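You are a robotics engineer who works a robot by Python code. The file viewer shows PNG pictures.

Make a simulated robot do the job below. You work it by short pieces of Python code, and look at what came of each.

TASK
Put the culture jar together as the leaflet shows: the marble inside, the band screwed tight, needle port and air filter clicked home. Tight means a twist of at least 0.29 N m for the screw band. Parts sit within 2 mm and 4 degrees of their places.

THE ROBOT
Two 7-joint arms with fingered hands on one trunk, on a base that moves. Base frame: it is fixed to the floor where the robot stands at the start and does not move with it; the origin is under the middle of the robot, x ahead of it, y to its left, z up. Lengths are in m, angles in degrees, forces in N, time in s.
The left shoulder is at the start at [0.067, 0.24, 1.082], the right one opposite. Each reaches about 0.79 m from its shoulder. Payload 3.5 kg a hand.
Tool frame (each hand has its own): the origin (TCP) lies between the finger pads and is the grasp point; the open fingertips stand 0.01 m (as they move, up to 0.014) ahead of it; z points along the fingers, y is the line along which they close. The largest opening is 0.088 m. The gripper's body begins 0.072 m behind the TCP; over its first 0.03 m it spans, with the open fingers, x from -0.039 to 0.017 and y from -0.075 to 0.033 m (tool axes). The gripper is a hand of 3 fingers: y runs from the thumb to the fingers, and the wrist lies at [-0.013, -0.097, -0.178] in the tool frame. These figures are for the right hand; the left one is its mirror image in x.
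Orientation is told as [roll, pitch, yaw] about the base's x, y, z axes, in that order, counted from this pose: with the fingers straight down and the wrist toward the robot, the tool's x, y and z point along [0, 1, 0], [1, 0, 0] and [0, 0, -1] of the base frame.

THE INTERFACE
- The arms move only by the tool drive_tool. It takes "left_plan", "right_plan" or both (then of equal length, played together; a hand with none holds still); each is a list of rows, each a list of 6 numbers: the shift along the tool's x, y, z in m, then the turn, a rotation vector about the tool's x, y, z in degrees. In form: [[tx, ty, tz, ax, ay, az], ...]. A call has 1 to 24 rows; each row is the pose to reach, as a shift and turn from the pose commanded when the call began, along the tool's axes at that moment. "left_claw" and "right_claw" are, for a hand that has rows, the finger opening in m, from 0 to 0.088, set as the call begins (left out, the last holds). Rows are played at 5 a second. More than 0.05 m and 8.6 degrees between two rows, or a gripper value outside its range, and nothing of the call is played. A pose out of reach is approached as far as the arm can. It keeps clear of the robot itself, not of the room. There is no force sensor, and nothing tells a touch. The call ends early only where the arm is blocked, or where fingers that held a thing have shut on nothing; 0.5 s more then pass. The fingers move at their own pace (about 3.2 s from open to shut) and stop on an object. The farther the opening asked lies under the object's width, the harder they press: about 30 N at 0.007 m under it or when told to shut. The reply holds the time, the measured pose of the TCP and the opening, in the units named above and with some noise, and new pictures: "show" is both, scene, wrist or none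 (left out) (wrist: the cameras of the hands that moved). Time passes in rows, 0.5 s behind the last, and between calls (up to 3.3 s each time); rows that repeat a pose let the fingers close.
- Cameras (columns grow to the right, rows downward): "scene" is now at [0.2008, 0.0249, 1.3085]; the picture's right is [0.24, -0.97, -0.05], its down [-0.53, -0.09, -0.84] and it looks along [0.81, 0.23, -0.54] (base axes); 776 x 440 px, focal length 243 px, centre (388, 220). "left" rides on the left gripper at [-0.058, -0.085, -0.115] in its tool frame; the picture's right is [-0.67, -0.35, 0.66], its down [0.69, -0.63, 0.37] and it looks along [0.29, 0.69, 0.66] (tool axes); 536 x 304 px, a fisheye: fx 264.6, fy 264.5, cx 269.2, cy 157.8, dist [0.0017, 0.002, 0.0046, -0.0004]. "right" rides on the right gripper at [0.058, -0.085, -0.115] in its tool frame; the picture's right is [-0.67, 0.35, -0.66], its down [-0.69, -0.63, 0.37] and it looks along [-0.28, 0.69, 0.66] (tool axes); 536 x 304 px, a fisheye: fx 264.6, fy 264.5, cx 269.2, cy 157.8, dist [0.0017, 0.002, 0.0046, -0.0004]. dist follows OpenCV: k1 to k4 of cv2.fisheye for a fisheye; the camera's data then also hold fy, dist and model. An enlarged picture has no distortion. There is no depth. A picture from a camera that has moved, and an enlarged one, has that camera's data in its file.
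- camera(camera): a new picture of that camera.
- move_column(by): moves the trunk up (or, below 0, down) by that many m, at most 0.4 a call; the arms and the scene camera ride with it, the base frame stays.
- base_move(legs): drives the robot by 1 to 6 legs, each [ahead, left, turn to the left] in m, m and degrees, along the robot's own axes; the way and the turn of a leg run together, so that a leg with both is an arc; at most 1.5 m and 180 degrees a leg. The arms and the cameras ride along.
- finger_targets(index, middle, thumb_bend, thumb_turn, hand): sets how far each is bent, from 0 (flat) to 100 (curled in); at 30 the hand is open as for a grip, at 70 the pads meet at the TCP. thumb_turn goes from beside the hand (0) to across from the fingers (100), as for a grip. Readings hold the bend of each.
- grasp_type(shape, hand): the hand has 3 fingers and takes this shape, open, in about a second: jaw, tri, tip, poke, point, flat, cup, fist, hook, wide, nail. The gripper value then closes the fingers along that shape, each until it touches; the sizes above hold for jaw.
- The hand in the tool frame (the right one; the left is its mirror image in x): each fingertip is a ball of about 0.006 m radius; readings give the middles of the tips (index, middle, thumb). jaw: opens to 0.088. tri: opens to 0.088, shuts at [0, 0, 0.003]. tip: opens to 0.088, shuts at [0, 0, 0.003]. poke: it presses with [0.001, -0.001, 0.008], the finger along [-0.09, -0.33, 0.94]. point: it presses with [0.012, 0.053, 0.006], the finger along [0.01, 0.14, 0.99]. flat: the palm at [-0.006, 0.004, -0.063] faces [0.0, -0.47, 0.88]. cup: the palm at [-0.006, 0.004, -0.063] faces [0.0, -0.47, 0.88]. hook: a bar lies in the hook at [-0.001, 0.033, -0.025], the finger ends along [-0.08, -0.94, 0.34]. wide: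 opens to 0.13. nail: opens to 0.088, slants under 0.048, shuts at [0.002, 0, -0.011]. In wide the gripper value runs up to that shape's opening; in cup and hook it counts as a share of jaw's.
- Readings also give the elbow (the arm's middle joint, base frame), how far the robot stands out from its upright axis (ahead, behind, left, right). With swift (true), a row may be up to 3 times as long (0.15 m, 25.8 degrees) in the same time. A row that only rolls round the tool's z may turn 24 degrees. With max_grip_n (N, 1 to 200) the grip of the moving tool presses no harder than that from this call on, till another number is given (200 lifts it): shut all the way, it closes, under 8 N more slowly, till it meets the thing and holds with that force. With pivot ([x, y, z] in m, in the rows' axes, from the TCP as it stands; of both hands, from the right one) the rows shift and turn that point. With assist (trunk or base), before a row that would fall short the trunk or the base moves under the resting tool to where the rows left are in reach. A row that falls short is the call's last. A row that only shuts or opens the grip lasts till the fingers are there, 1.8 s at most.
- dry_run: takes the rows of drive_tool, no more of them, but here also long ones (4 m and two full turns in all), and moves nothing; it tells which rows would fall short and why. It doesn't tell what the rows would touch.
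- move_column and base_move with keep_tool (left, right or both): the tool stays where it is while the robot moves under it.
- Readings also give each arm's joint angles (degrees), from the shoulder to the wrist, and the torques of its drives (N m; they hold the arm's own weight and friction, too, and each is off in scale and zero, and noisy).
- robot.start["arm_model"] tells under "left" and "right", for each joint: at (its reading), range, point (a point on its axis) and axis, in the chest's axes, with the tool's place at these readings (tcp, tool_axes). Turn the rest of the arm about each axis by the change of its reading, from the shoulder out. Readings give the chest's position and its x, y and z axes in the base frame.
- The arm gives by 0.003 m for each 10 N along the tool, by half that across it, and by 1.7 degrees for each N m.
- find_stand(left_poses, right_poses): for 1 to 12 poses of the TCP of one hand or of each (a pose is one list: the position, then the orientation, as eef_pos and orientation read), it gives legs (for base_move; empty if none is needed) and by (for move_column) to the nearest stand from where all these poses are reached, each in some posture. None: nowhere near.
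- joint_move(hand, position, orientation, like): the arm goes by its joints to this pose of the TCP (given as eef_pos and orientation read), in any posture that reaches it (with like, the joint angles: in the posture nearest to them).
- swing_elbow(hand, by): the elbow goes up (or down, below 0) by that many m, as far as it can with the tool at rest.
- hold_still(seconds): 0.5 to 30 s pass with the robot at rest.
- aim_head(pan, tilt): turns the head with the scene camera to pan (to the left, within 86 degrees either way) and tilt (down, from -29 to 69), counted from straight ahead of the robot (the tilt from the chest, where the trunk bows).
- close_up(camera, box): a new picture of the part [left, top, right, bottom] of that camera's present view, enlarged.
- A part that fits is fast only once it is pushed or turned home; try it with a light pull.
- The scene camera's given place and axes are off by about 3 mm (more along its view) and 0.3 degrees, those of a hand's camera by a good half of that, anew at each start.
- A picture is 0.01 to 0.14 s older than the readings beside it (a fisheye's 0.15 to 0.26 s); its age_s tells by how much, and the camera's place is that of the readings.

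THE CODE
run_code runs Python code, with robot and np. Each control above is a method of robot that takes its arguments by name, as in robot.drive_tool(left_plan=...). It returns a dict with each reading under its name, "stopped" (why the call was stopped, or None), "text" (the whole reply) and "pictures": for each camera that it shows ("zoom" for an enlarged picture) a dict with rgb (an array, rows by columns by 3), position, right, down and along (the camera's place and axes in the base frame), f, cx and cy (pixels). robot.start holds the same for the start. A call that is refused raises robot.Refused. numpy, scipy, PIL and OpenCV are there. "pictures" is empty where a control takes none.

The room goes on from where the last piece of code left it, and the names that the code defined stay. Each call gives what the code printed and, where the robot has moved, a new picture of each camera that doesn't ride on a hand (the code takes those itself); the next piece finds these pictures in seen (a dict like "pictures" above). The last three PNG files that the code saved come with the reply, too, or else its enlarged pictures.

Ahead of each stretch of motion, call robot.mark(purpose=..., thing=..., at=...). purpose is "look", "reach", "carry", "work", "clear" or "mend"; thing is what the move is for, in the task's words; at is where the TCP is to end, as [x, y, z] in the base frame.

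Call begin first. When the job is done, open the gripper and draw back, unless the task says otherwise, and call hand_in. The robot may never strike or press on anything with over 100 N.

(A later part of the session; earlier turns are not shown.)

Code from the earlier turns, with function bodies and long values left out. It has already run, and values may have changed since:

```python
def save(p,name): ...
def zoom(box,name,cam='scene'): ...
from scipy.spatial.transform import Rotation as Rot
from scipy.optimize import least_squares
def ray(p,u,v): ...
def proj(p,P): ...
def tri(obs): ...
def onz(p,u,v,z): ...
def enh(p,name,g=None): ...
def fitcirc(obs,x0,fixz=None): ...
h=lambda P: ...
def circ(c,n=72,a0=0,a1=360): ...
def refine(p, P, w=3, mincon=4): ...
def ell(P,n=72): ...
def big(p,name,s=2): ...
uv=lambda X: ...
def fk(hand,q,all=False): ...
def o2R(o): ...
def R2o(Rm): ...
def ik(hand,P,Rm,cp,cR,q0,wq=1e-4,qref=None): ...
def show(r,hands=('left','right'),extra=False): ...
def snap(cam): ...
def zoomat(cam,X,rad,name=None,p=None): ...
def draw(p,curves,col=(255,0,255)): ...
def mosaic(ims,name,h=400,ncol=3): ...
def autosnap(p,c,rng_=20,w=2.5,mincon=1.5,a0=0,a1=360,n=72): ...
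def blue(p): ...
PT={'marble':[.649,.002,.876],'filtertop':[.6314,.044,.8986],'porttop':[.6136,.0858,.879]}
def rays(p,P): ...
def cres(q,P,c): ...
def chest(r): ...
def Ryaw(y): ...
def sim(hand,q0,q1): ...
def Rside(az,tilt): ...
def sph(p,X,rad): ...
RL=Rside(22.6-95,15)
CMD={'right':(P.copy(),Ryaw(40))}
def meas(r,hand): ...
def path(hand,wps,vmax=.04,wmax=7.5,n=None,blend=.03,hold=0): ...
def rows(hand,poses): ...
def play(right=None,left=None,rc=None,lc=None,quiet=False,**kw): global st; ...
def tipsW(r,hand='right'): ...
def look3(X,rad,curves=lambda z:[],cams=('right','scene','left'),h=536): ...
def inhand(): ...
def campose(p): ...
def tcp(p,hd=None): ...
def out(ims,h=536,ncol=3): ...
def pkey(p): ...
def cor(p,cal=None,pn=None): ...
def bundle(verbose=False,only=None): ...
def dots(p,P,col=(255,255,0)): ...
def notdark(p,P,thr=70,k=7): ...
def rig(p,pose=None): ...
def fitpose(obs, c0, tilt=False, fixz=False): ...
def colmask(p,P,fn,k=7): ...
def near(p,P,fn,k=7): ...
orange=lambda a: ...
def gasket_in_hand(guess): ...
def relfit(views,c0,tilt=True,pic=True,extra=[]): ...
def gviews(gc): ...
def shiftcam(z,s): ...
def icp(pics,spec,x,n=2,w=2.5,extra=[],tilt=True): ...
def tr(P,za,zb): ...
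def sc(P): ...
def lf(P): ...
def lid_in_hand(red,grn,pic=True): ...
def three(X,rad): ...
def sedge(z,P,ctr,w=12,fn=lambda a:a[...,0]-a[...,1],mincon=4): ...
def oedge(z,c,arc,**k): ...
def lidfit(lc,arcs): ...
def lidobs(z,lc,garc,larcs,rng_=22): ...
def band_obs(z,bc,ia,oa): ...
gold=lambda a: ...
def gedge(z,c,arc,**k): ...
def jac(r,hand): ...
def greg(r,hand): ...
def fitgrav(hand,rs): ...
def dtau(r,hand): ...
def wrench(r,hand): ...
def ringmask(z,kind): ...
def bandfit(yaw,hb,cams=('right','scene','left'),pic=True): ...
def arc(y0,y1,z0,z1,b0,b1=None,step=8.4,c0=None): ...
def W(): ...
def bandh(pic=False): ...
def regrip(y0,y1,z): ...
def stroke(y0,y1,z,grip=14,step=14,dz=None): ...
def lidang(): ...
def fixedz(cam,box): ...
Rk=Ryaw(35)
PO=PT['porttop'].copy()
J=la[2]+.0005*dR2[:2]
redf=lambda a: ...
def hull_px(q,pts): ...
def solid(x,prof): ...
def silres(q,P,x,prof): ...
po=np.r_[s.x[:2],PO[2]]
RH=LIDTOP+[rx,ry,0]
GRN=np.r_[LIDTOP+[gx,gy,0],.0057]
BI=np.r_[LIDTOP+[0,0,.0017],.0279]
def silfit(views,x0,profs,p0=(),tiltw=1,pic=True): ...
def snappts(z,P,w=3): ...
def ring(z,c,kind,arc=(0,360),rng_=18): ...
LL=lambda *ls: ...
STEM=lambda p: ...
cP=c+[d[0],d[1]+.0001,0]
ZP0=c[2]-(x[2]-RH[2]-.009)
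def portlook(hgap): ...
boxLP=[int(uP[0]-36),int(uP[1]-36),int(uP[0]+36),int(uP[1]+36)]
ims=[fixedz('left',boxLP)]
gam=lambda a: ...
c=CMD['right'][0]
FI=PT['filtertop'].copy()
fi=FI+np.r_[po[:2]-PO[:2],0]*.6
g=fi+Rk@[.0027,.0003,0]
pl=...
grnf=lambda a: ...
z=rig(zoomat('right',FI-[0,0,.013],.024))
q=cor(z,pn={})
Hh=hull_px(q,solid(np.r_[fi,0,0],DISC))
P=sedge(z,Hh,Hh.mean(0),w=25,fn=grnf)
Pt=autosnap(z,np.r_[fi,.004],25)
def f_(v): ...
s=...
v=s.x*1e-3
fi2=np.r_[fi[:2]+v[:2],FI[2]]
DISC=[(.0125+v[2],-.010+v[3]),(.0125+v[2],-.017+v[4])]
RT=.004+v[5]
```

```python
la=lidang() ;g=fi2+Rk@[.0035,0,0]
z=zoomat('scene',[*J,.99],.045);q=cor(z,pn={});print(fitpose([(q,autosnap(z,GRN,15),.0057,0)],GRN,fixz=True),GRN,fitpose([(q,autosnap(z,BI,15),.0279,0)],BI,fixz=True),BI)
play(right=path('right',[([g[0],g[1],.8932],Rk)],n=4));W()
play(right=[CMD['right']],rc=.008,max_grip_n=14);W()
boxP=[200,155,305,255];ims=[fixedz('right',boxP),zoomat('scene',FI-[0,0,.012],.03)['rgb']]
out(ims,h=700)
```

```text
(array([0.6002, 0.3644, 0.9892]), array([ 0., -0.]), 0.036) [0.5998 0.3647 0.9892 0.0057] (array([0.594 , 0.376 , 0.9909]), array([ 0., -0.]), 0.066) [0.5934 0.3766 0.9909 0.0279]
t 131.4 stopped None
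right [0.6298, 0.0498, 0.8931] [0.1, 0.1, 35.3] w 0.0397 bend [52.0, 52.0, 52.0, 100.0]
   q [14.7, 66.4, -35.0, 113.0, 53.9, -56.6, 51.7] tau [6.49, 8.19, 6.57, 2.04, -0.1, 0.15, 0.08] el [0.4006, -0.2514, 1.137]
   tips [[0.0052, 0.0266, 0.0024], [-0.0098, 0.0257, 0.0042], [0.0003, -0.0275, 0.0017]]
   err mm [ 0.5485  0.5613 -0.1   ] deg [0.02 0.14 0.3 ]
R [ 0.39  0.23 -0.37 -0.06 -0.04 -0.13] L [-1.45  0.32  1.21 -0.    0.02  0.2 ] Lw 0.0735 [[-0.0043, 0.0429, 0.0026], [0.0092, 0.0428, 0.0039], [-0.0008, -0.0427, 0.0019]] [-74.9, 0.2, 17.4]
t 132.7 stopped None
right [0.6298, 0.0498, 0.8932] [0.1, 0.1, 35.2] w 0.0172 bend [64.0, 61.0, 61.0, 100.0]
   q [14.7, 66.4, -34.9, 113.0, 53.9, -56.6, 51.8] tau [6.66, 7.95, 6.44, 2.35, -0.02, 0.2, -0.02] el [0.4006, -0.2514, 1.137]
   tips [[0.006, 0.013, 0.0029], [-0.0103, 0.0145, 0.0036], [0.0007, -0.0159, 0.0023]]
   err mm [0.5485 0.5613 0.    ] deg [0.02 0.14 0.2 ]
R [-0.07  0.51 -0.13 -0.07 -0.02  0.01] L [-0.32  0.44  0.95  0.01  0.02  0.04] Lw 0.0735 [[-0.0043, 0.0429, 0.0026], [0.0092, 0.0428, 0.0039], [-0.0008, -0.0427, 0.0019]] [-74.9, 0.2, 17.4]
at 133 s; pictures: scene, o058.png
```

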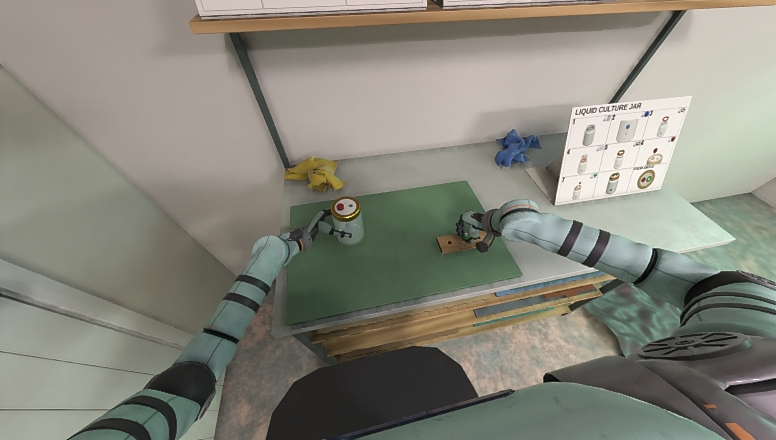

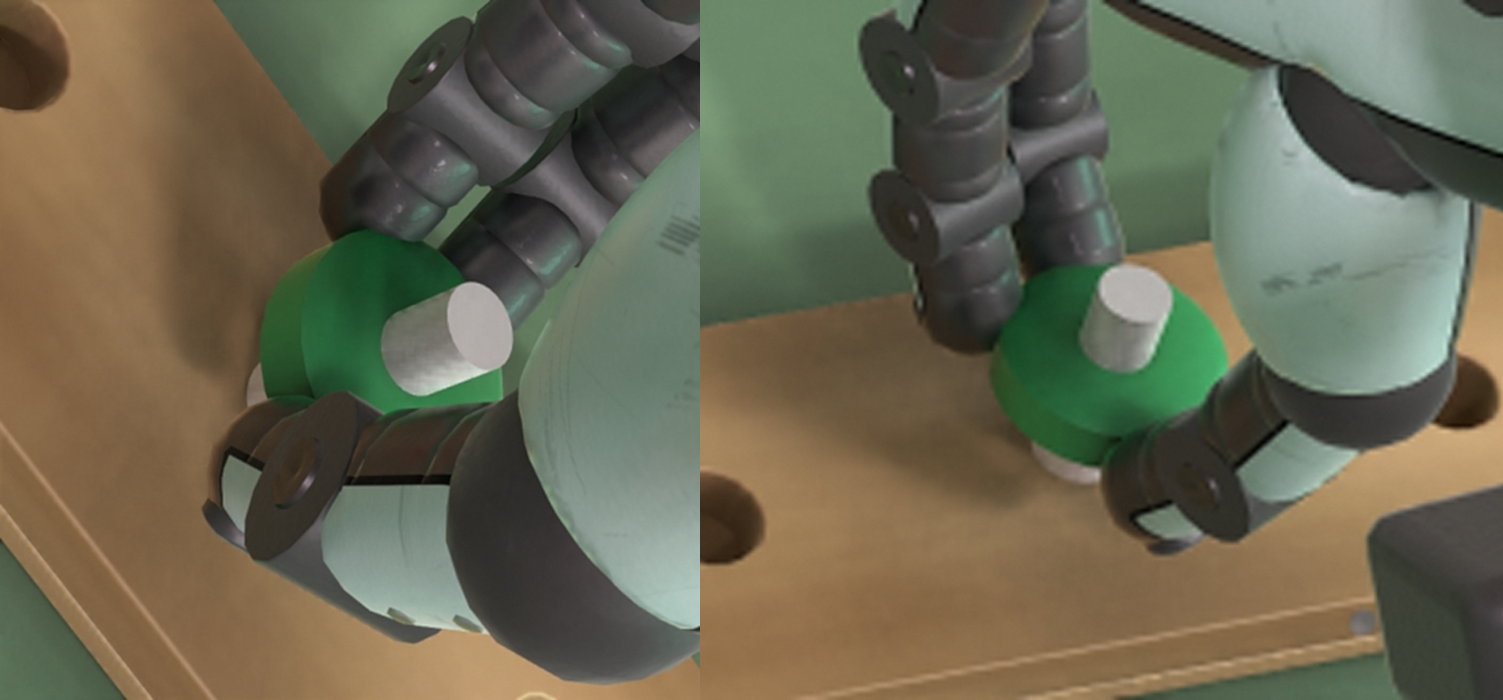

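```python
GH=GRN[:3].copy();c=CMD['right'][0];ft=Rk.T@(fi2-c);g=GH-Rk@ft+[-.0004,.0008,0]
robot.mark(purpose='carry',thing='air filter',at=[float(g[0]),float(g[1]),1.008])
first=[(c+[0,0,dz],Rk) for dz in(.003,.009,.018)]
keep=CMD['right'];CMD['right']=first[-1]
pl=path('right',[([c[0],c[1]+.005,.975],Rk),([g[0]+.008,g[1]-.11,1.055],Rk),([g[0],g[1],1.055],Rk),([g[0],g[1],1.026],Rk)],vmax=.035,blend=.025)
CMD['right']=keep
print(np.array([p for p,_ in pl])[-6:])
play(right=first+pl);W()
```

```text
[[0.6046 0.2706 1.0544]
 [0.602  0.3043 1.055 ]
 [0.5996 0.3381 1.055 ]
 [0.5978 0.363  1.0478]
 [0.5974 0.3683 1.0327]
 [0.5974 0.3684 1.026 ]]
t 137.5 stopped None
right [0.5971, 0.3692, 1.0264] [0.0, 0.1, 35.2] w 0.019 bend [65.0, 62.0, 60.0, 100.0]
   q [62.0, 26.5, -53.3, 96.3, 65.4, -101.0, 88.1] tau [12.56, 2.51, 7.06, 2.06, -0.14, -0.05, -0.03] el [0.5165, 0.0215, 1.1479]
   tips [[0.0055, 0.0125, 0.0017], [-0.0093, 0.0149, 0.004], [0.0007, -0.0159, 0.0023]]
   err mm [-0.2778  0.8462  0.4   ] deg [-0.06  0.08  0.2 ]
R [-0.33 -1.1   0.52  0.02 -0.02  0.02] L [-0.51  0.04  0.42 -0.01  0.02  0.09] Lw 0.0749 [[-0.0043, 0.0429, 0.0026], [0.0092, 0.0428, 0.0039], [0.0008, -0.043, 0.003]] [-75.0, 0.2, 17.6]
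at 138 s; pictures: scene
```

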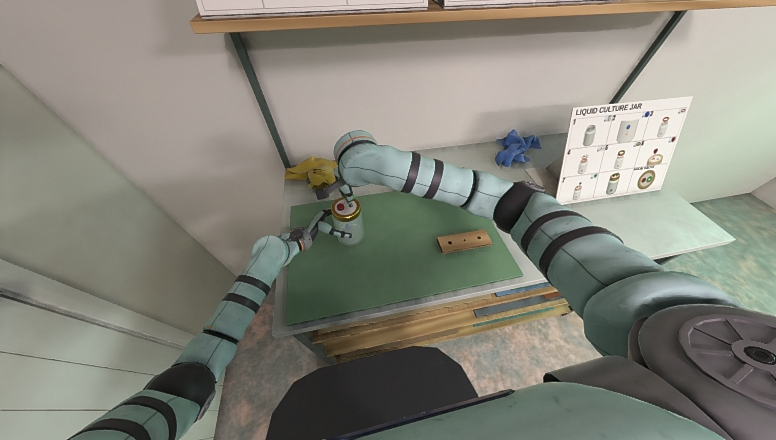

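```python
fw=CMD['right'][0]+Rk@ft
pics=three(GH+[0,0,.02],.037);pics['left']=rig(pics['left'])
out([draw(cor(z,pn={}),[circ(GRN,12),circ(BI,24),solid(np.r_[fw,0,0],DISC+[(RT,0)])[::8]]) for z in pics.values()])
out([pics['left']['rgb']],h=1072)
```

```text
at 138 s; pictures: o059.png, o060.png
```

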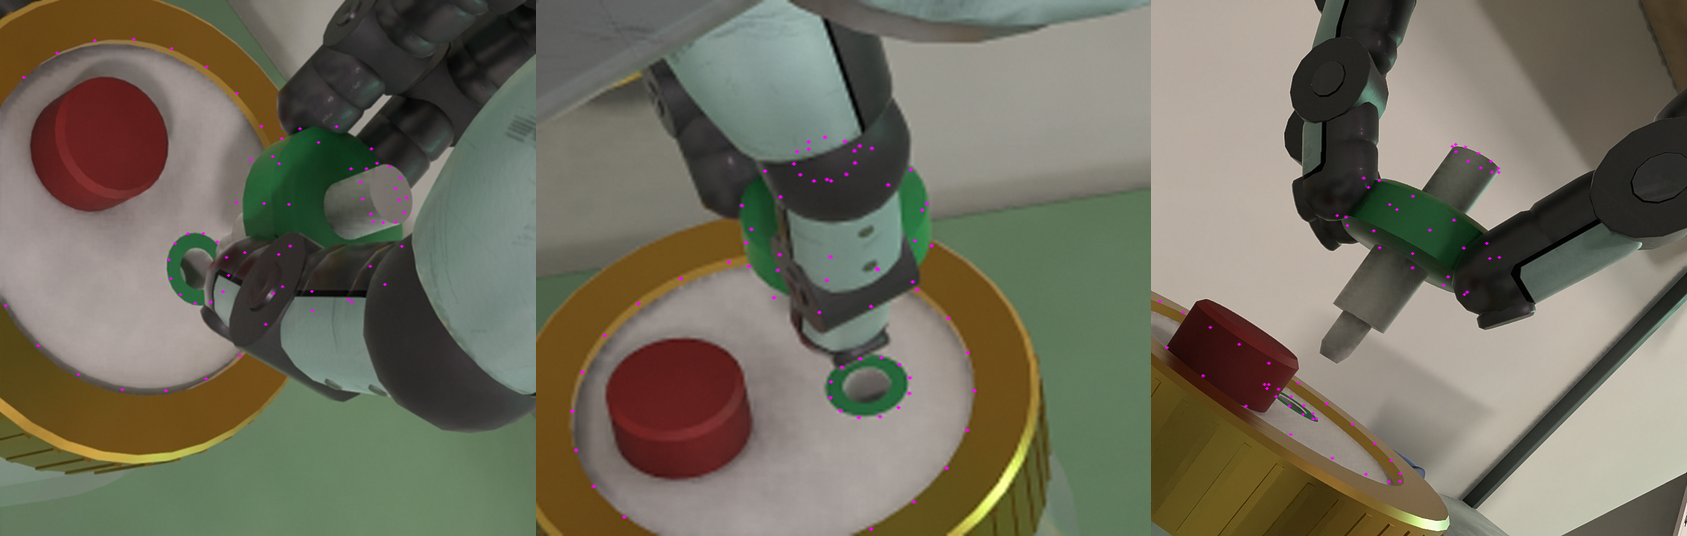

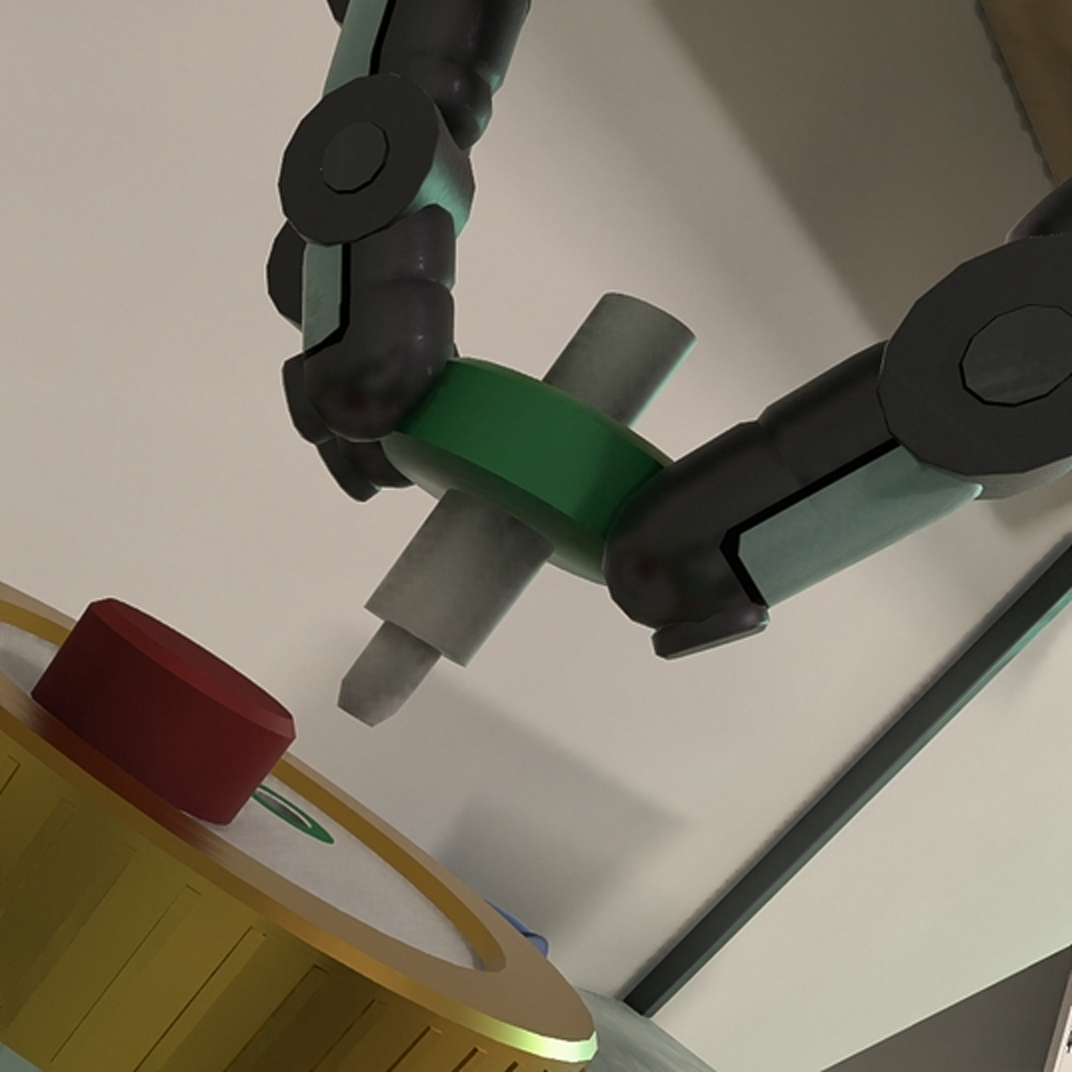

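```python
zR,zS,zL=pics['right'],pics['scene'],pics['left']
LL=lambda *ls:np.vstack([snappts(zL,.5*np.array(l)-.25,2.5) for l in ls])
PTOP=np.r_[RH+[0,0,.009],.0085];PBOT=np.r_[RH,.0095]
views={'right':(zR,[(ring(zR,GRN,'grn',(20,190),8),GRN),(autosnap(zR,BI,8,a0=50,a1=240),BI)],
   [(snappts(zR,[(246,230),(243,205),(248,178),(262,153),(283,135)]),0),(snappts(zR,[(345,132),(362,143),(378,161)]),0),(snappts(zR,[(345,178),(375,166),(390,165),(403,176),(410,195),(408,213),(398,224),(360,237)]),1),(snappts(zR,[(232,229),(233,213),(240,199)]),2)]),
'scene':(zS,[(ring(zS,GRN,'grn',(70,360),8),GRN),(autosnap(zS,BI,8,a0=70,a1=330),BI)],[(snappts(zS,sc([(914,172),(926,192),(931,220),(928,243),(920,260)])),0),(snappts(zS,sc([(752,177),(742,198),(740,225),(748,258),(775,287)])),0)]),
'left':(zL,[(ring(zL,GRN,'grn',(140,310),6),GRN),(autosnap(zL,BI,6,a0=160,a1=310),BI)],
 [(LL([(462,358),(500,364),(535,378)],[(635,433),(668,458)]),0),(LL([(547,375),(598,300)],[(612,293),(650,302),(685,325)],[(693,342),(632,424)]),1),(LL([(442,497),(369,602)],[(550,557),(469,660)],[(370,611),(380,618)],[(446,657),(461,665)]),2),(LL([(381,627),(345,676)],[(438,660),(400,708)],[(341,686),(339,702)],[(378,723),(392,715)],[(343,709),(368,724)]),3)])}
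PF=lambda p:[DISC,[(RT,0),(RT,-.012)],[(p[0],-.012),(p[0],-p[1])],[(p[2],-.025),(p[2],-p[3]+p[4]),(p[2]-p[5],-p[3])]]
x=silfit(views,fw,PF,(.005,.028,.0028,.036,.002,.001))
pf=x[-6:];tip=x[:3]+Rot.from_rotvec([x[3],x[4],0]).apply([0,0,-pf[3]]);print('top',(x[:3]-GH)*1000,'tip',(tip-GH)*1000)
```

```text
obj [0.6013 0.3649 1.0353] tilt [1.97 6.06] med 0.052 {'right': array([0.1, 0.1, 0.5]), 'scene': array([-0.6, -0.5,  0.3]), 'left': array([0.4, 0.4, 0.2])} par [0.0049 0.028  0.0027 0.0361 0.0021 0.001 ]
top [ 1.5223  0.2398 46.0912] tip [-2.2902  1.4813 10.2178]
at 138 s; pictures: o061.png
```

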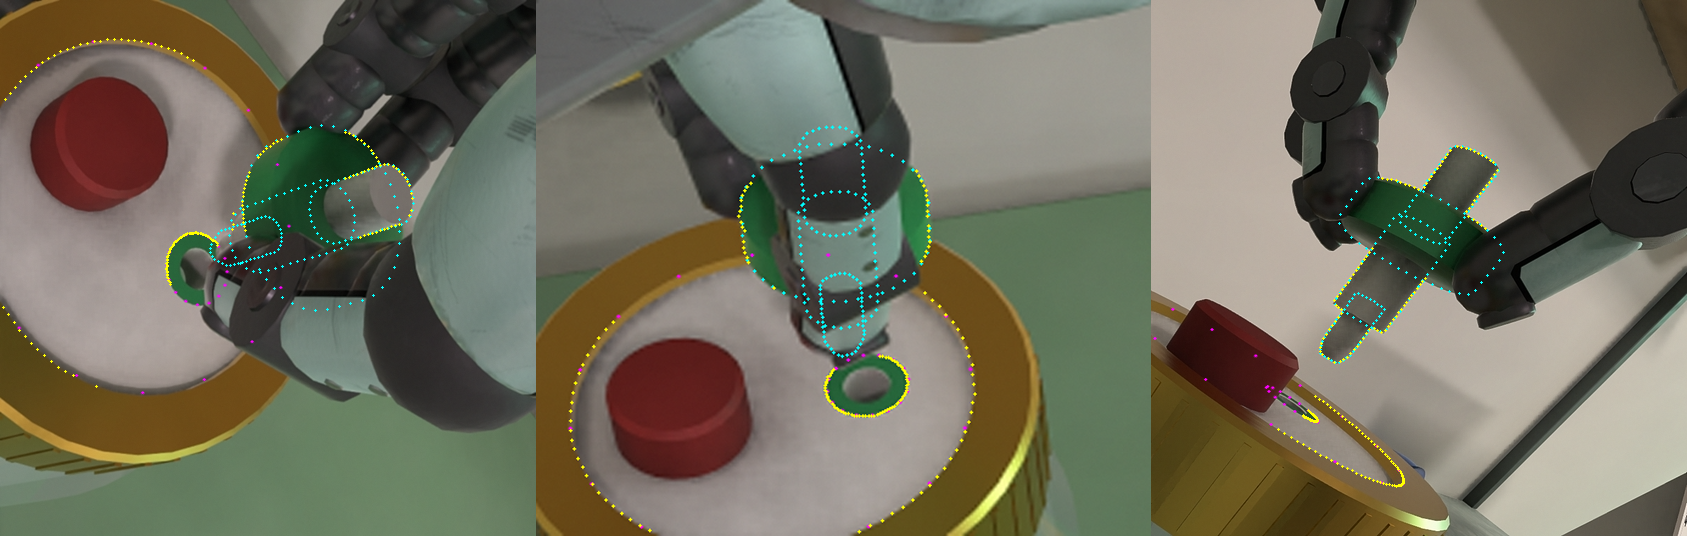

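```python
def transfer(views,xo,xn,pics,profs,w=5):
    o={}
    for i,k in enumerate(views):
        zo,ref,obj=views[k];zn=pics[k];qo=shiftcam(zo,xo[5+3*i:8+3*i]);qn=shiftcam(zn,xn[5+3*i:8+3*i]);R_=[];O_=[]
        for P,c in ref:
            if not len(P): continue
            C_=circ(c,120);keep=np.linalg.norm(proj(qo,C_)[:,None]-P[None],axis=2).min(1)<4
            Pn=refine(zn,proj(qn,C_),w,1.5);Pn=Pn[np.linalg.norm(Pn[:,None]-proj(qn,C_)[None],axis=2).argmin(1).__array__()[:]>=0] 
            Pn=Pn[keep[np.linalg.norm(Pn[:,None]-proj(qn,C_)[None],axis=2).argmin(1)]];R_.append((Pn,c))
        for P,j in obj:
            Ho=hull_px(qo,solid(xo,profs[j]));Hn=hull_px(qn,solid(xn,profs[j]));Pn=refine(zn,Hn,w,1.5)
            ao=np.angle((P-Ho.mean(0))@[1,1j]);an=np.angle((Pn-Hn.mean(0))@[1,1j])
            O_.append((Pn[np.abs(np.angle(np.exp(1j*(an[:,None]-ao[None])))).min(1)<.04],j))
        o[k]=(zn,R_,O_)
    return o
c=CMD['right'][0];Rc=Rot.from_rotvec([-x[3],-x[4],0]).as_matrix();Rf=Rc@Rk
tipc=tip-x[5:8]            # tip in the command frame
tgt=GH-x[5:8]+[0,0,.003]
cF=tgt-Rc@(tipc-c);xF=x.copy();viewsF=views
play(right=path('right',[(cF,Rf)],n=4));W()
pics=three(GH+[0,0,.018],.035);pics['left']=rig(pics['left'])
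xn=xF.copy();xn[:3]=GH+[0,0,.003+pf[3]];xn[3:5]=0
v2=transfer(viewsF,xF,xn,pics,PF(pf),7);xn=silfit(v2,xn[:14],lambda p:PF(pf),pic=False)
v2=transfer(viewsF,xF,xn,pics,PF(pf),3);xn=silfit(v2,xn[:14],lambda p:PF(pf))
tip=xn[:3]+Rot.from_rotvec([xn[3],xn[4],0]).apply([0,0,-pf[3]]);print('top',(xn[:3]-GH)*1000,'tip',(tip-GH)*1000)
```

```text
t 138.7 stopped None
right [0.5965, 0.3682, 1.0188] [-4.9, -3.8, 35.4] w 0.019 bend [65.0, 62.0, 60.0, 100.0]
   q [61.7, 25.7, -56.4, 98.1, 59.5, -103.4, 90.4] tau [12.47, 2.78, 6.78, 1.74, -0.2, 0.01, 0.02] el [0.5143, 0.0219, 1.1443]
   tips [[0.0055, 0.0125, 0.0017], [-0.0093, 0.0149, 0.004], [0.0007, -0.0159, 0.0023]]
   err mm [-0.3173  0.3993  0.2691] deg [0.15 0.14 0.24]
R [ 0.69 -0.32 -0.29  0.05  0.03  0.04] L [-0.75  0.28  0.57 -0.02  0.05 -0.04] Lw 0.0749 [[-0.0043, 0.0429, 0.0026], [0.0092, 0.0428, 0.0039], [0.0008, -0.043, 0.003]] [-75.0, 0.2, 17.6]
obj [0.5995 0.3646 1.0294] tilt [-0.68 -1.45] med 0.076 {'right': array([-0.6, -0.1,  2.1]), 'scene': array([-0.2, -0.3, -0.1]), 'left': array([-0.6,  1.4,  0.4])} par []
obj [0.5993 0.3646 1.0296] tilt [-1.07 -1.87] med 0.062 {'right': array([-0.6, -0.1,  2.2]), 'scene': array([-0.2, -0.2, -0.2]), 'left': array([-0.5,  1.2,  0.3])} par []
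top [-0.5273 -0.0857 40.4429] tip [ 0.653  -0.7579  4.3717]
at 139 s; pictures: scene, o062.png
```

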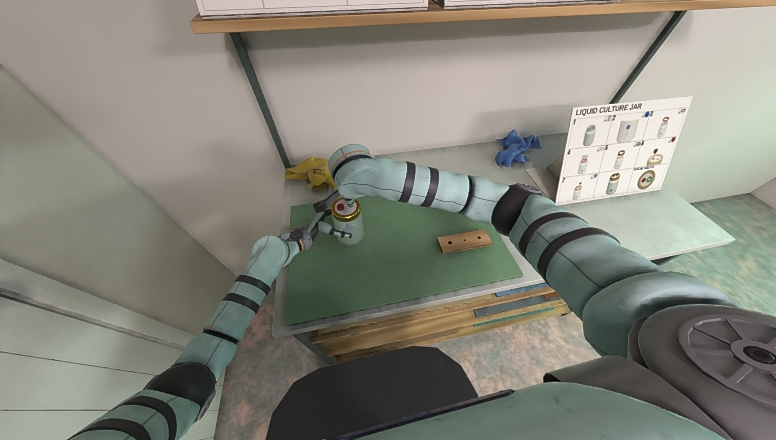

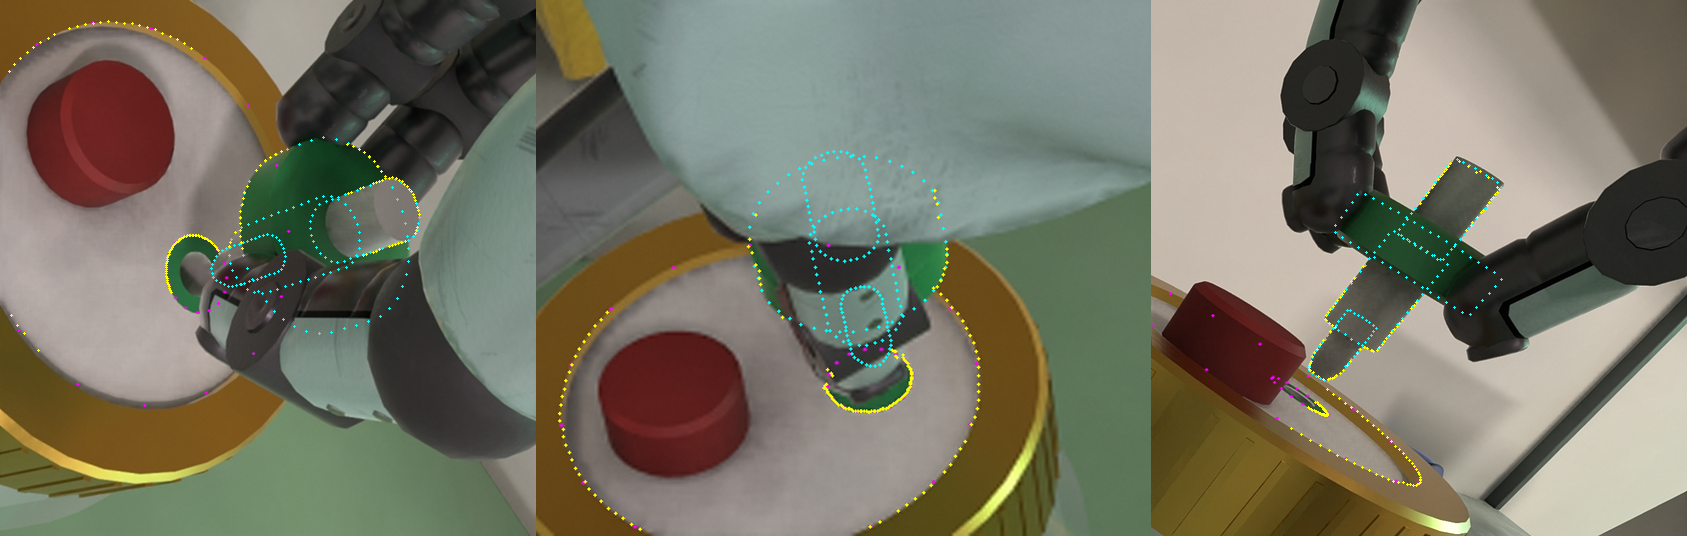

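```python
z=rig(zoomat('right',xn[:3]-[0,0,.013],.02));q=shiftcam(z,xn[5:8]);Rt=Rot.from_rotvec([xn[3],xn[4],0]).as_matrix()
def cp_(z,q,rad,dz,a,w=5,xx=None):
    return refine(z,proj(q,xn[:3]+circ([0,0,dz,rad],int((a[1]-a[0])/4),*a)@Rt.T),w,1.0)
ob=[(q,cp_(z,q,RT,0,(0,360)),RT,0),(q,cp_(z,q,*DISC[0],(90,175)),*DISC[0]),(q,cp_(z,q,*DISC[0],(25,55)),*DISC[0]),(q,cp_(z,q,*DISC[1],(110,170)),*DISC[1])]
print(fitpose(ob,xn[:3],True,True))
zl=rig(zoomat('left',xn[:3]-[0,0,.02],.023));ql=shiftcam(zl,xn[11:14])
out([dots(z,np.vstack([o[1] for o in ob])),gam(zl['rgb'])],h=850)
```

```text
(array([0.5992, 0.3647, 1.0296]), array([-1.23, -2.38]), 0.022)
at 139 s; pictures: o063.png
```

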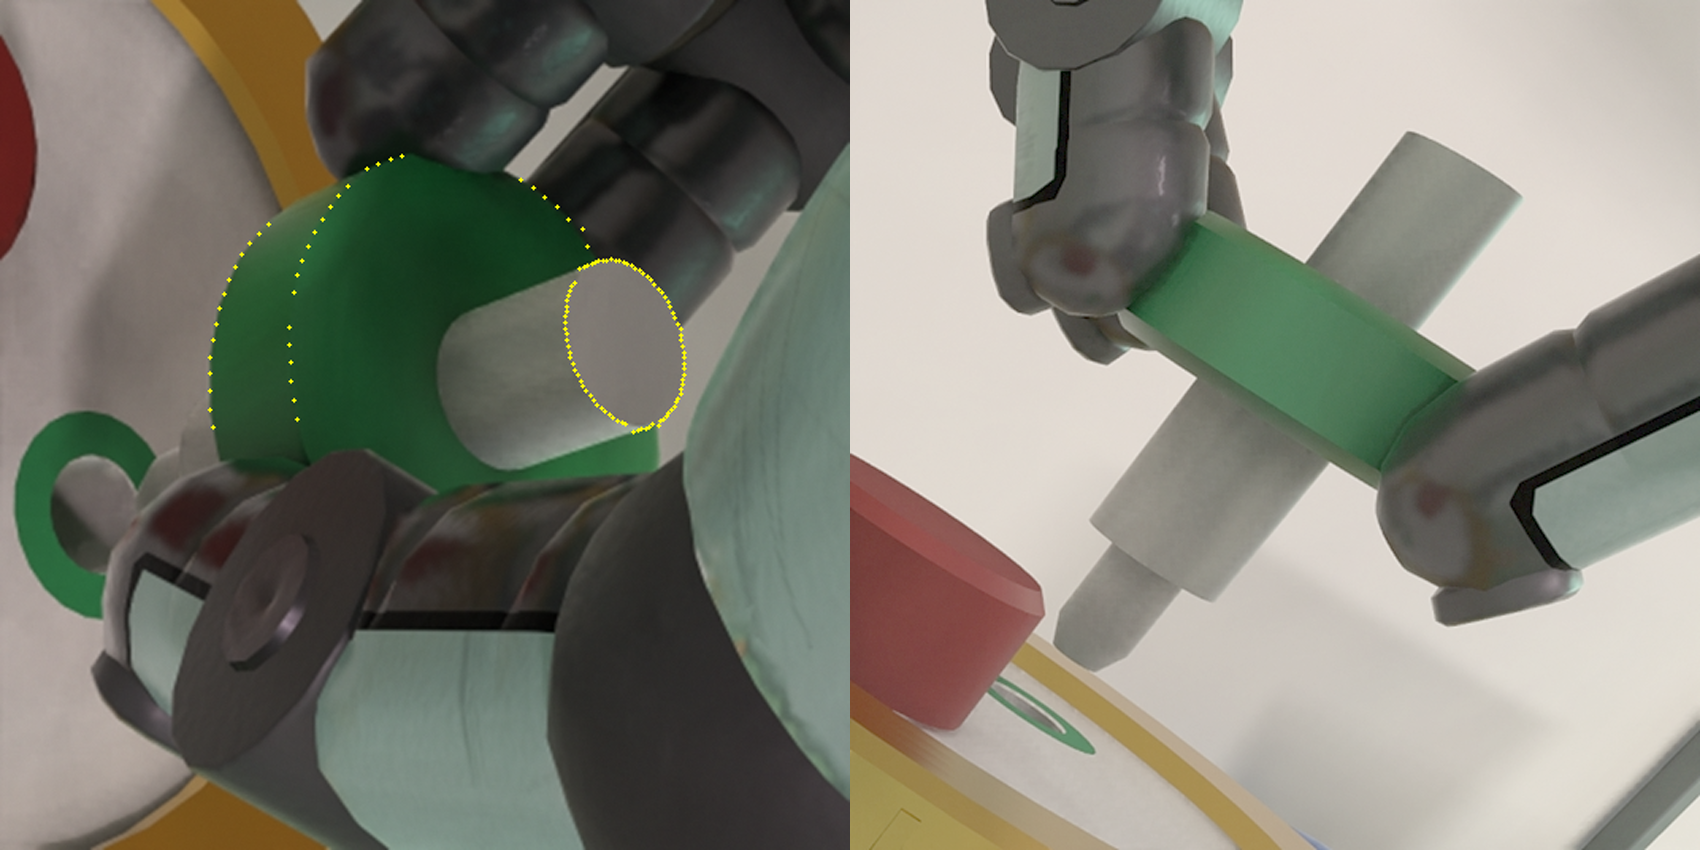

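```python
c=CMD['right'][0];Rc=Rot.from_rotvec([-xn[3],-xn[4],0]).as_matrix();Rf2=Rc@Rf
tipc=tip-xn[5:8];cF0=(GH-xn[5:8])-Rc@(tipc-c)     # TCP with the tip level with the lid
ZF0=cF0[2]-.008
play(right=path('right',[(cF0+[0,0,.0025],Rf2),(cF0+[0,0,-.004],Rf2)],n=5,blend=0,wmax=20));W()
def flook():
    out([zoomat('right',GH+[0,0,.012],.028)['rgb'],gam(zoomat('left',GH+[0,0,.012],.024)['rgb'])],h=850)
flook()
```

```text
t 140.0 stopped None
right [0.5981, 0.369, 1.0107] [-3.3, -2.9, 35.2] w 0.019 bend [65.0, 62.0, 60.0, 100.0]
   q [60.7, 25.9, -56.1, 97.2, 59.1, -100.6, 89.1] tau [13.05, 1.98, 6.69, 1.79, -0.26, -0.06, 0.0] el [0.5148, 0.0209, 1.1386]
   tips [[0.0055, 0.0125, 0.0017], [-0.0093, 0.0149, 0.004], [0.0007, -0.0159, 0.0023]]
   err mm [1.0437 0.9494 0.3513] deg [-0.13 -0.08  0.14]
R [ 0.24  0.14  0.3  -0.07 -0.06 -0.04] L [-1.8  -0.16  0.54  0.03  0.05  0.33] Lw 0.0754 [[-0.0043, 0.0429, 0.0026], [0.0092, 0.0428, 0.0039], [0.0008, -0.043, 0.003]] [-75.0, 0.2, 17.6]
at 140 s; pictures: scene, o064.png
```

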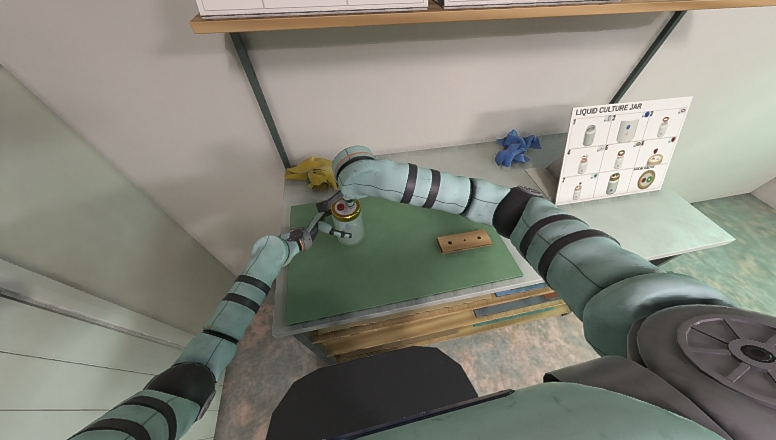

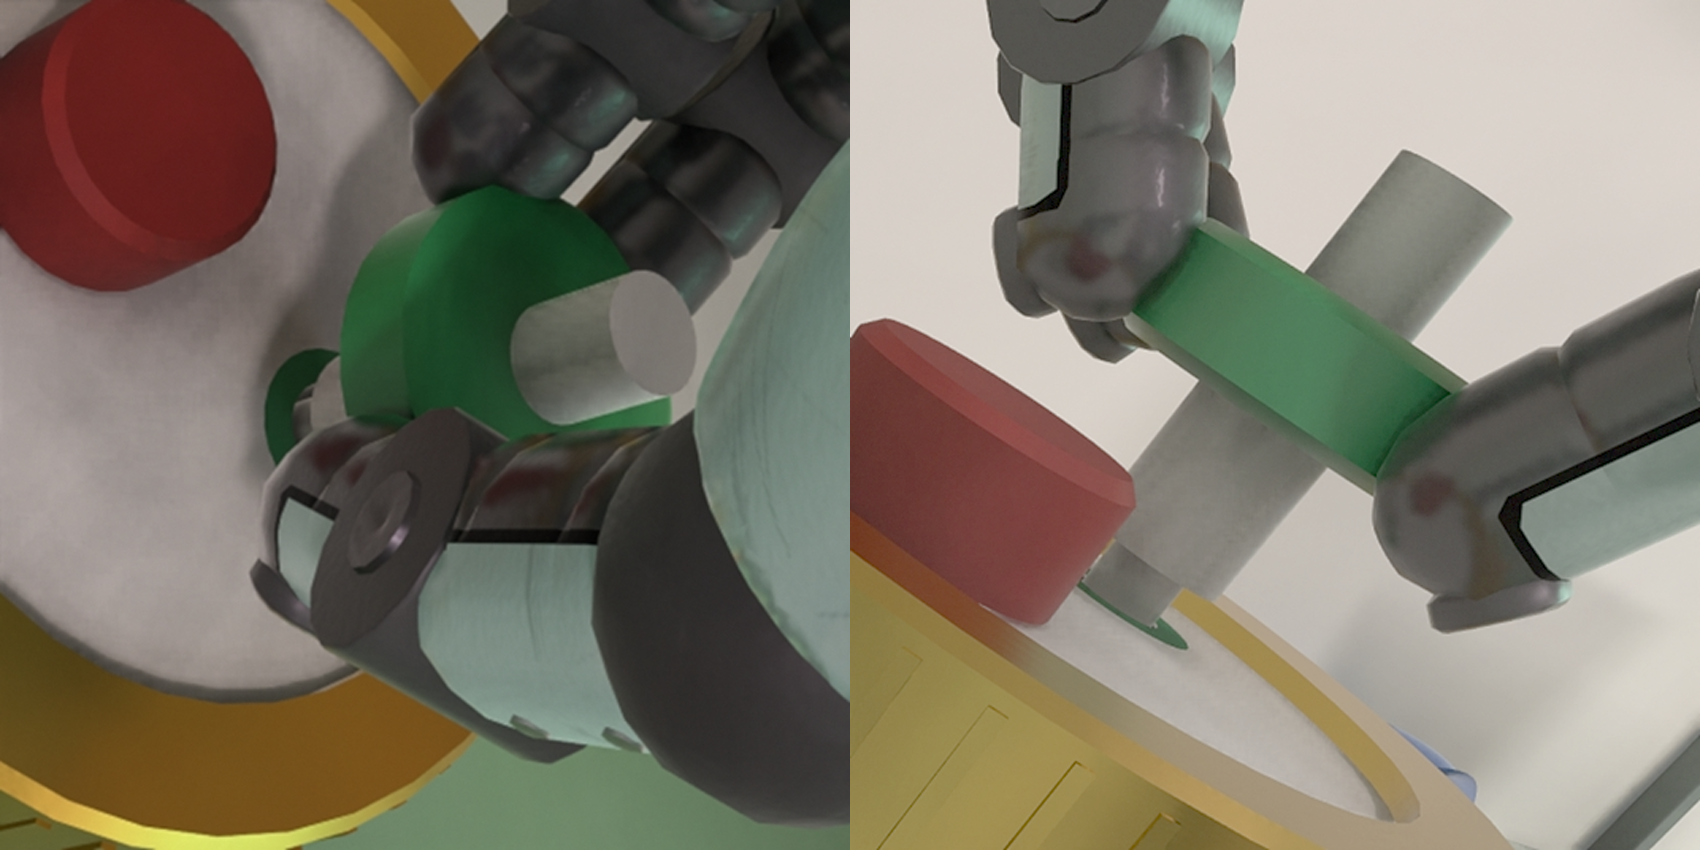

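```python
uP=proj(snap('left'),GH+[0,0,.012])[0].astype(int);boxLF=[int(uP[0]-42),int(uP[1]-42),int(uP[0]+42),int(uP[1]+42)]
robot.mark(purpose='work',thing='air filter',at=[float(cF0[0]),float(cF0[1]),float(ZF0-.006)])
play(right=path('right',[([cF0[0],cF0[1],ZF0-.006],Rf2)],n=6),max_grip_n=20);W()
ims=[fixedz('left',boxLF)]
out([zoomat('right',GH+[0,0,.012],.028)['rgb'],gam(ims[0])],h=850)
```

```text
t 141.4 stopped None
right [0.5963, 0.3692, 1.0052] [-3.3, -3.3, 35.3] w 0.0166 bend [66.0, 62.0, 61.0, 100.0]
   q [60.2, 25.6, -56.5, 96.8, 57.9, -99.7, 88.8] tau [7.7, 2.53, 2.69, -0.55, 0.81, -0.28, -0.14] el [0.5122, 0.0196, 1.1382]
   tips [[0.0045, 0.0124, 0.0014], [-0.0093, 0.0149, 0.004], [0.0007, -0.0152, 0.0013]]
   err mm [-0.7563  1.1494  4.8513] deg [ 0.1  -0.41  0.24]
R [  0.61  -0.88 -11.27  -0.09  -0.01   0.  ] L [-0.08  0.01 -0.   -0.05 -0.04 -0.18] Lw 0.0756 [[-0.0043, 0.0429, 0.0026], [0.0092, 0.0428, 0.0039], [0.0008, -0.043, 0.003]] [-75.0, 0.3, 17.6]
at 141 s; pictures: scene, o065.png
```

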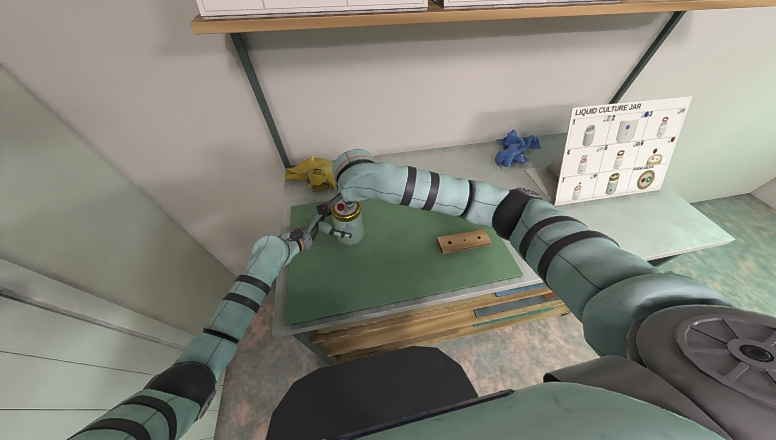

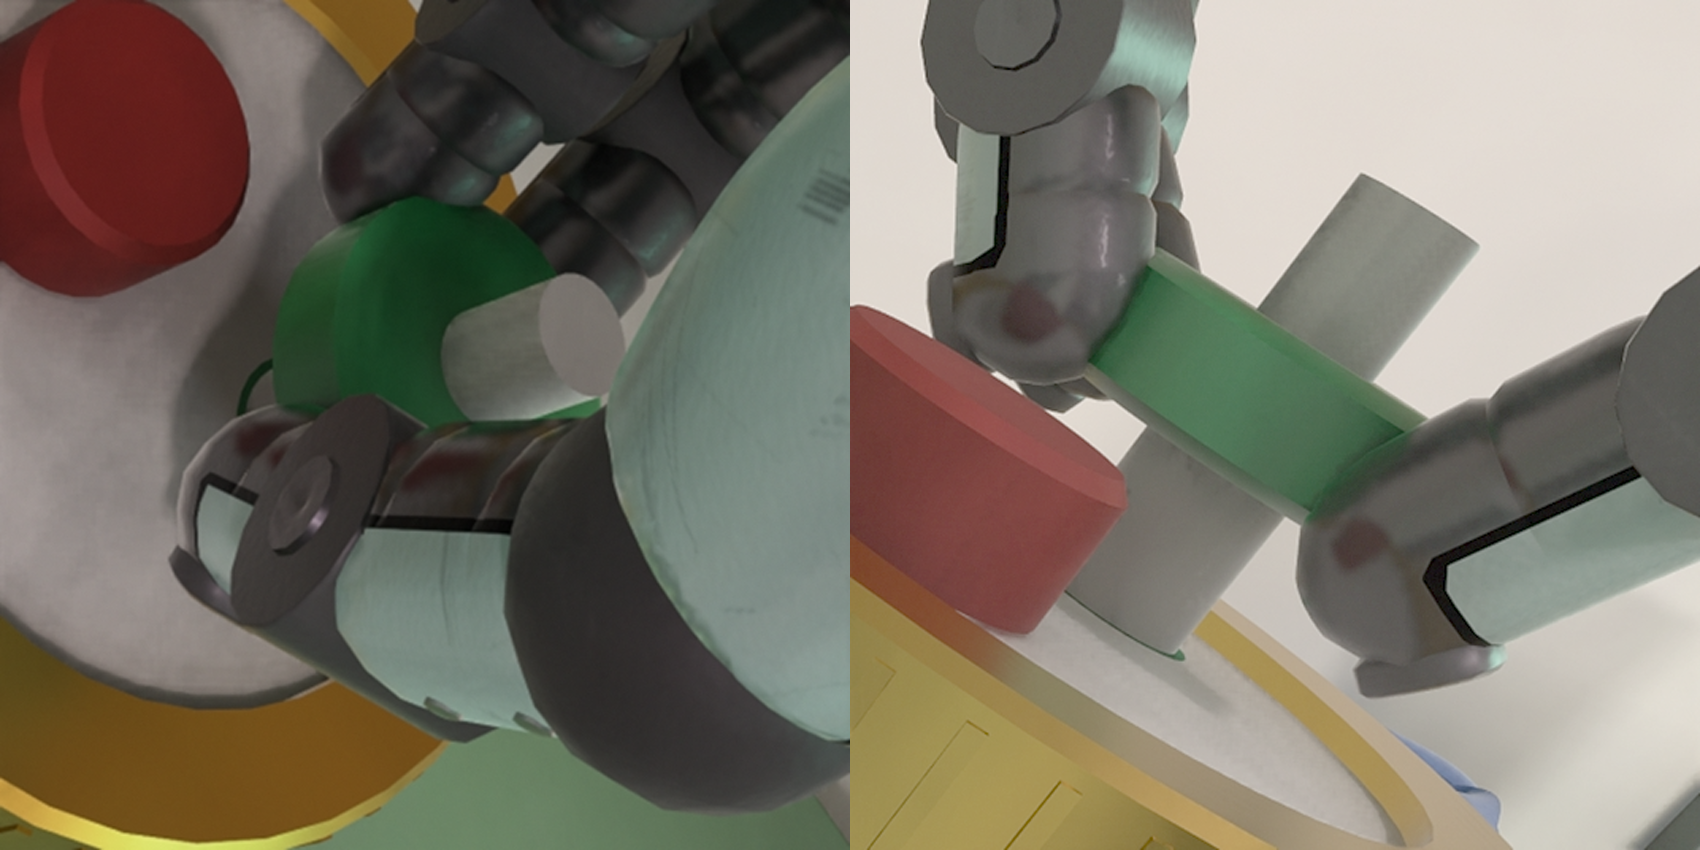

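```python
play(right=path('right',[([cF0[0],cF0[1],ZF0+.0017],Rf2)],n=3));W()
ims.append(fixedz('left',boxLF))
out([gam(a) for a in ims[-2:]],h=850)
```

```text
t 142.5 stopped None
right [0.5982, 0.3687, 1.0079] [-3.2, -3.0, 35.3] w 0.0162 bend [65.0, 62.0, 61.0, 100.0]
   q [60.4, 25.6, -56.2, 97.0, 58.6, -100.3, 89.0] tau [13.2, 3.2, 7.43, 2.46, -0.53, -0.34, 0.02] el [0.5136, 0.023, 1.1357]
   tips [[0.0045, 0.0124, 0.0014], [-0.01, 0.0151, 0.0044], [0.0007, -0.0152, 0.0013]]
   err mm [ 1.1437  0.6494 -0.1487] deg [ 0.01 -0.1   0.24]
R [-0.04 -2.52  2.83  0.03 -0.08 -0.08] L [-2.15  0.98 -0.28  0.05 -0.02  0.24] Lw 0.0756 [[-0.0043, 0.0429, 0.0026], [0.0092, 0.0428, 0.0039], [0.0008, -0.043, 0.003]] [-75.0, 0.2, 17.4]
at 142 s; pictures: scene, o066.png
```

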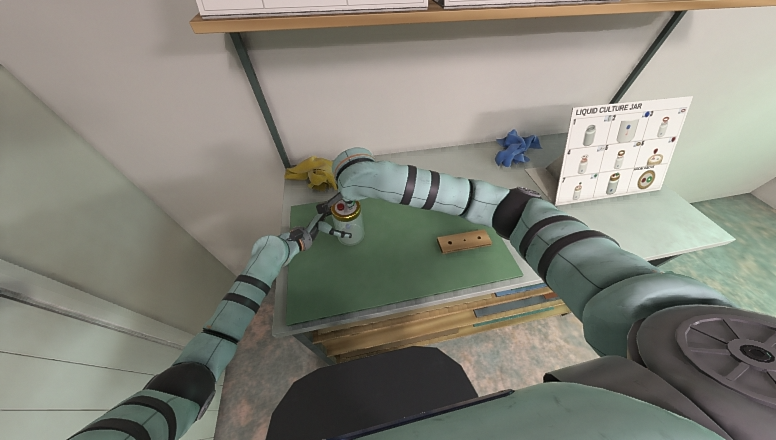

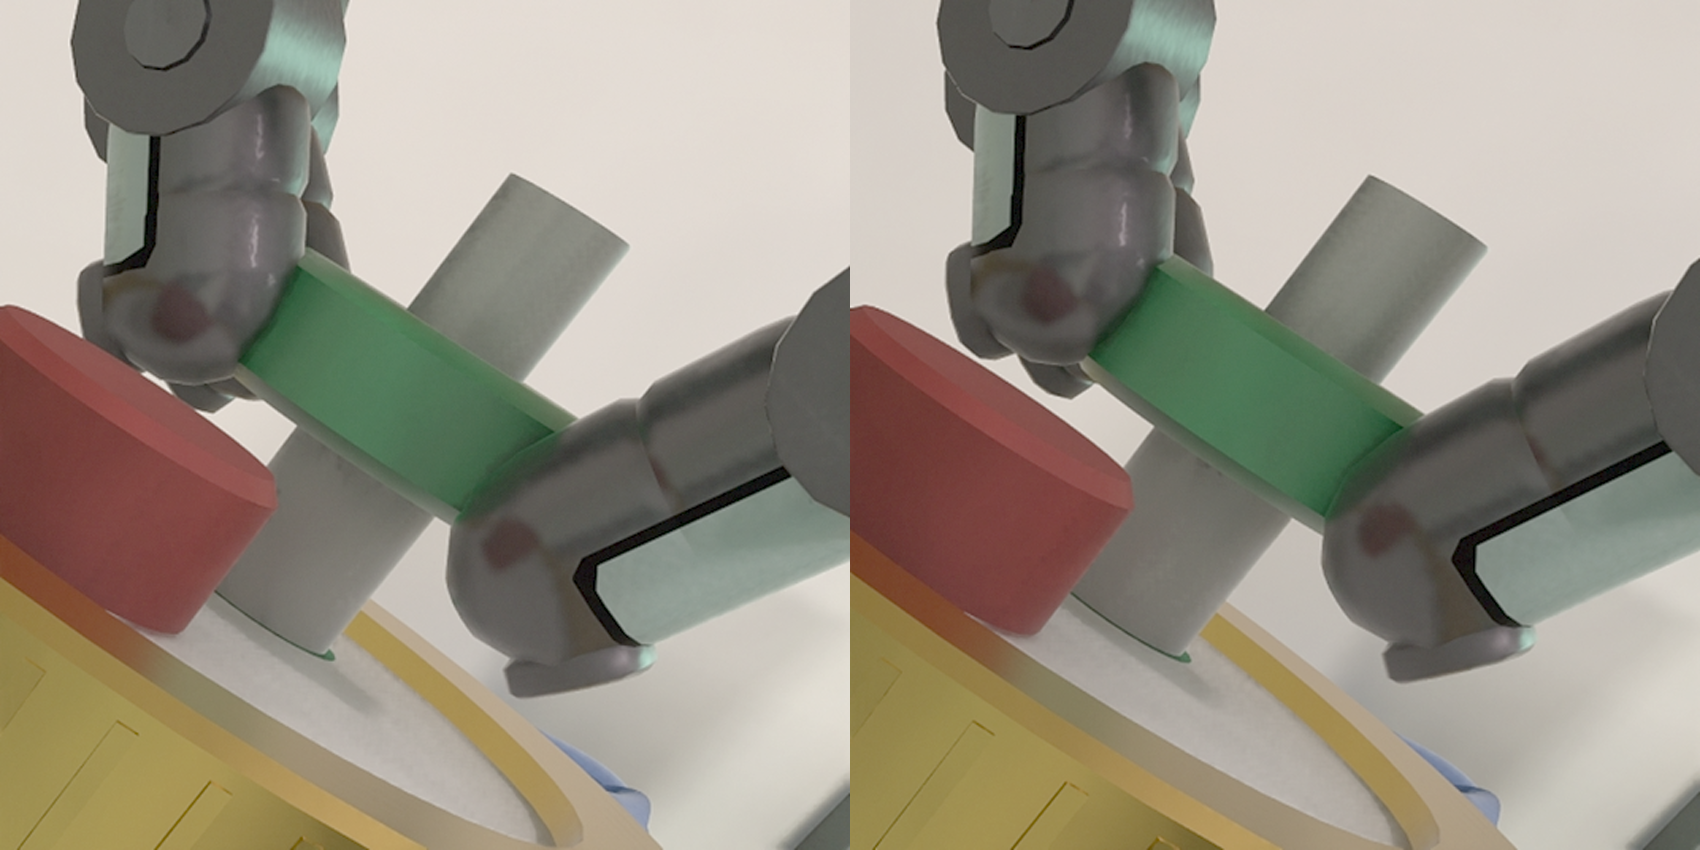

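```python
c=CMD['right'][0];cl=CMD['left'][0]
endR=np.array([.58,.20,1.11])
robot.mark(purpose='clear',thing='culture jar',at=endR.tolist())
play(right=[CMD['right']],left=[CMD['left']],rc=.04,lc=.088)
pR=path('right',[(c+[0,0,.065],Rf2),(endR,Rk)],vmax=.03,blend=.02)
pL=path('left',[(cl-.12*RL[:,2],RL)],n=len(pR))
play(right=pR,left=pL,rc=.088)
```

```text
t 144.8 stopped None
right [0.5975, 0.369, 1.0084] [-3.3, -3.0, 35.3] w 0.0398 bend [53.0, 52.0, 53.0, 100.0]
   q [60.4, 25.7, -56.2, 97.1, 58.6, -100.4, 89.0] tau [12.93, 2.23, 6.75, 2.45, -0.24, -0.05, 0.05] el [0.5136, 0.023, 1.1357]
   tips [[0.0041, 0.0255, 0.0028], [-0.0095, 0.0259, 0.0034], [-0.0005, -0.0282, 0.0025]]
left [0.5939, 0.3764, 0.9237] [-75.0, 0.3, 17.5] w 0.0807 bend [31.0, 30.0, 34.0, 97.0]
   q [24.7, 14.4, -23.8, 72.8, 104.4, -39.2, 14.6] tau [10.38, 0.66, 3.11, 4.88, 0.31, 0.09, -0.05] el [0.1607, 0.5113, 0.9982]
   tips [[-0.0043, 0.049, 0.0016], [0.009, 0.0497, 0.0027], [-0.0013, -0.0496, 0.0012]]
   err mm [0.4437 0.9494 0.3513] deg [-0.07 -0.16  0.24]
   err mm [ 1.3073 -0.7224  0.4753] deg [-0.09  0.29 -0.1 ]
t 147.5 stopped None
right [0.5816, 0.2004, 1.1101] [0.0, 0.1, 35.1] w 0.0825 bend [32.0, 30.0, 34.0, 98.0]
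   q [54.1, 56.5, -37.9, 128.2, 89.0, -110.8, 92.8] tau [10.8, 4.3, 6.28, 0.29, -0.15, -0.07, 0.03] el [0.515, -0.1402, 1.1954]
   tips [[0.0047, 0.0462, 0.0034], [-0.0093, 0.0494, 0.0036], [0.0002, -0.0498, 0.0009]]
left [0.5575, 0.4885, 0.9544] [-75.0, 0.3, 17.5] w 0.0806 bend [32.0, 30.0, 34.0, 97.0]
   q [23.0, 26.4, -16.1, 75.8, 117.4, -51.5, 16.5] tau [9.89, 5.37, 3.93, 4.76, 0.31, 0.19, -0.01] el [0.1281, 0.5713, 1.0219]
   tips [[-0.0043, 0.049, 0.0016], [0.009, 0.0497, 0.0027], [-0.0008, -0.0505, 0.0012]]
   err mm [1.6 0.4 0.1] deg [-0.06  0.08  0.1 ]
   err mm [-0.0447  0.8922  0.117 ] deg [-0.09  0.29 -0.1 ]
at 148 s; pictures: scene
```

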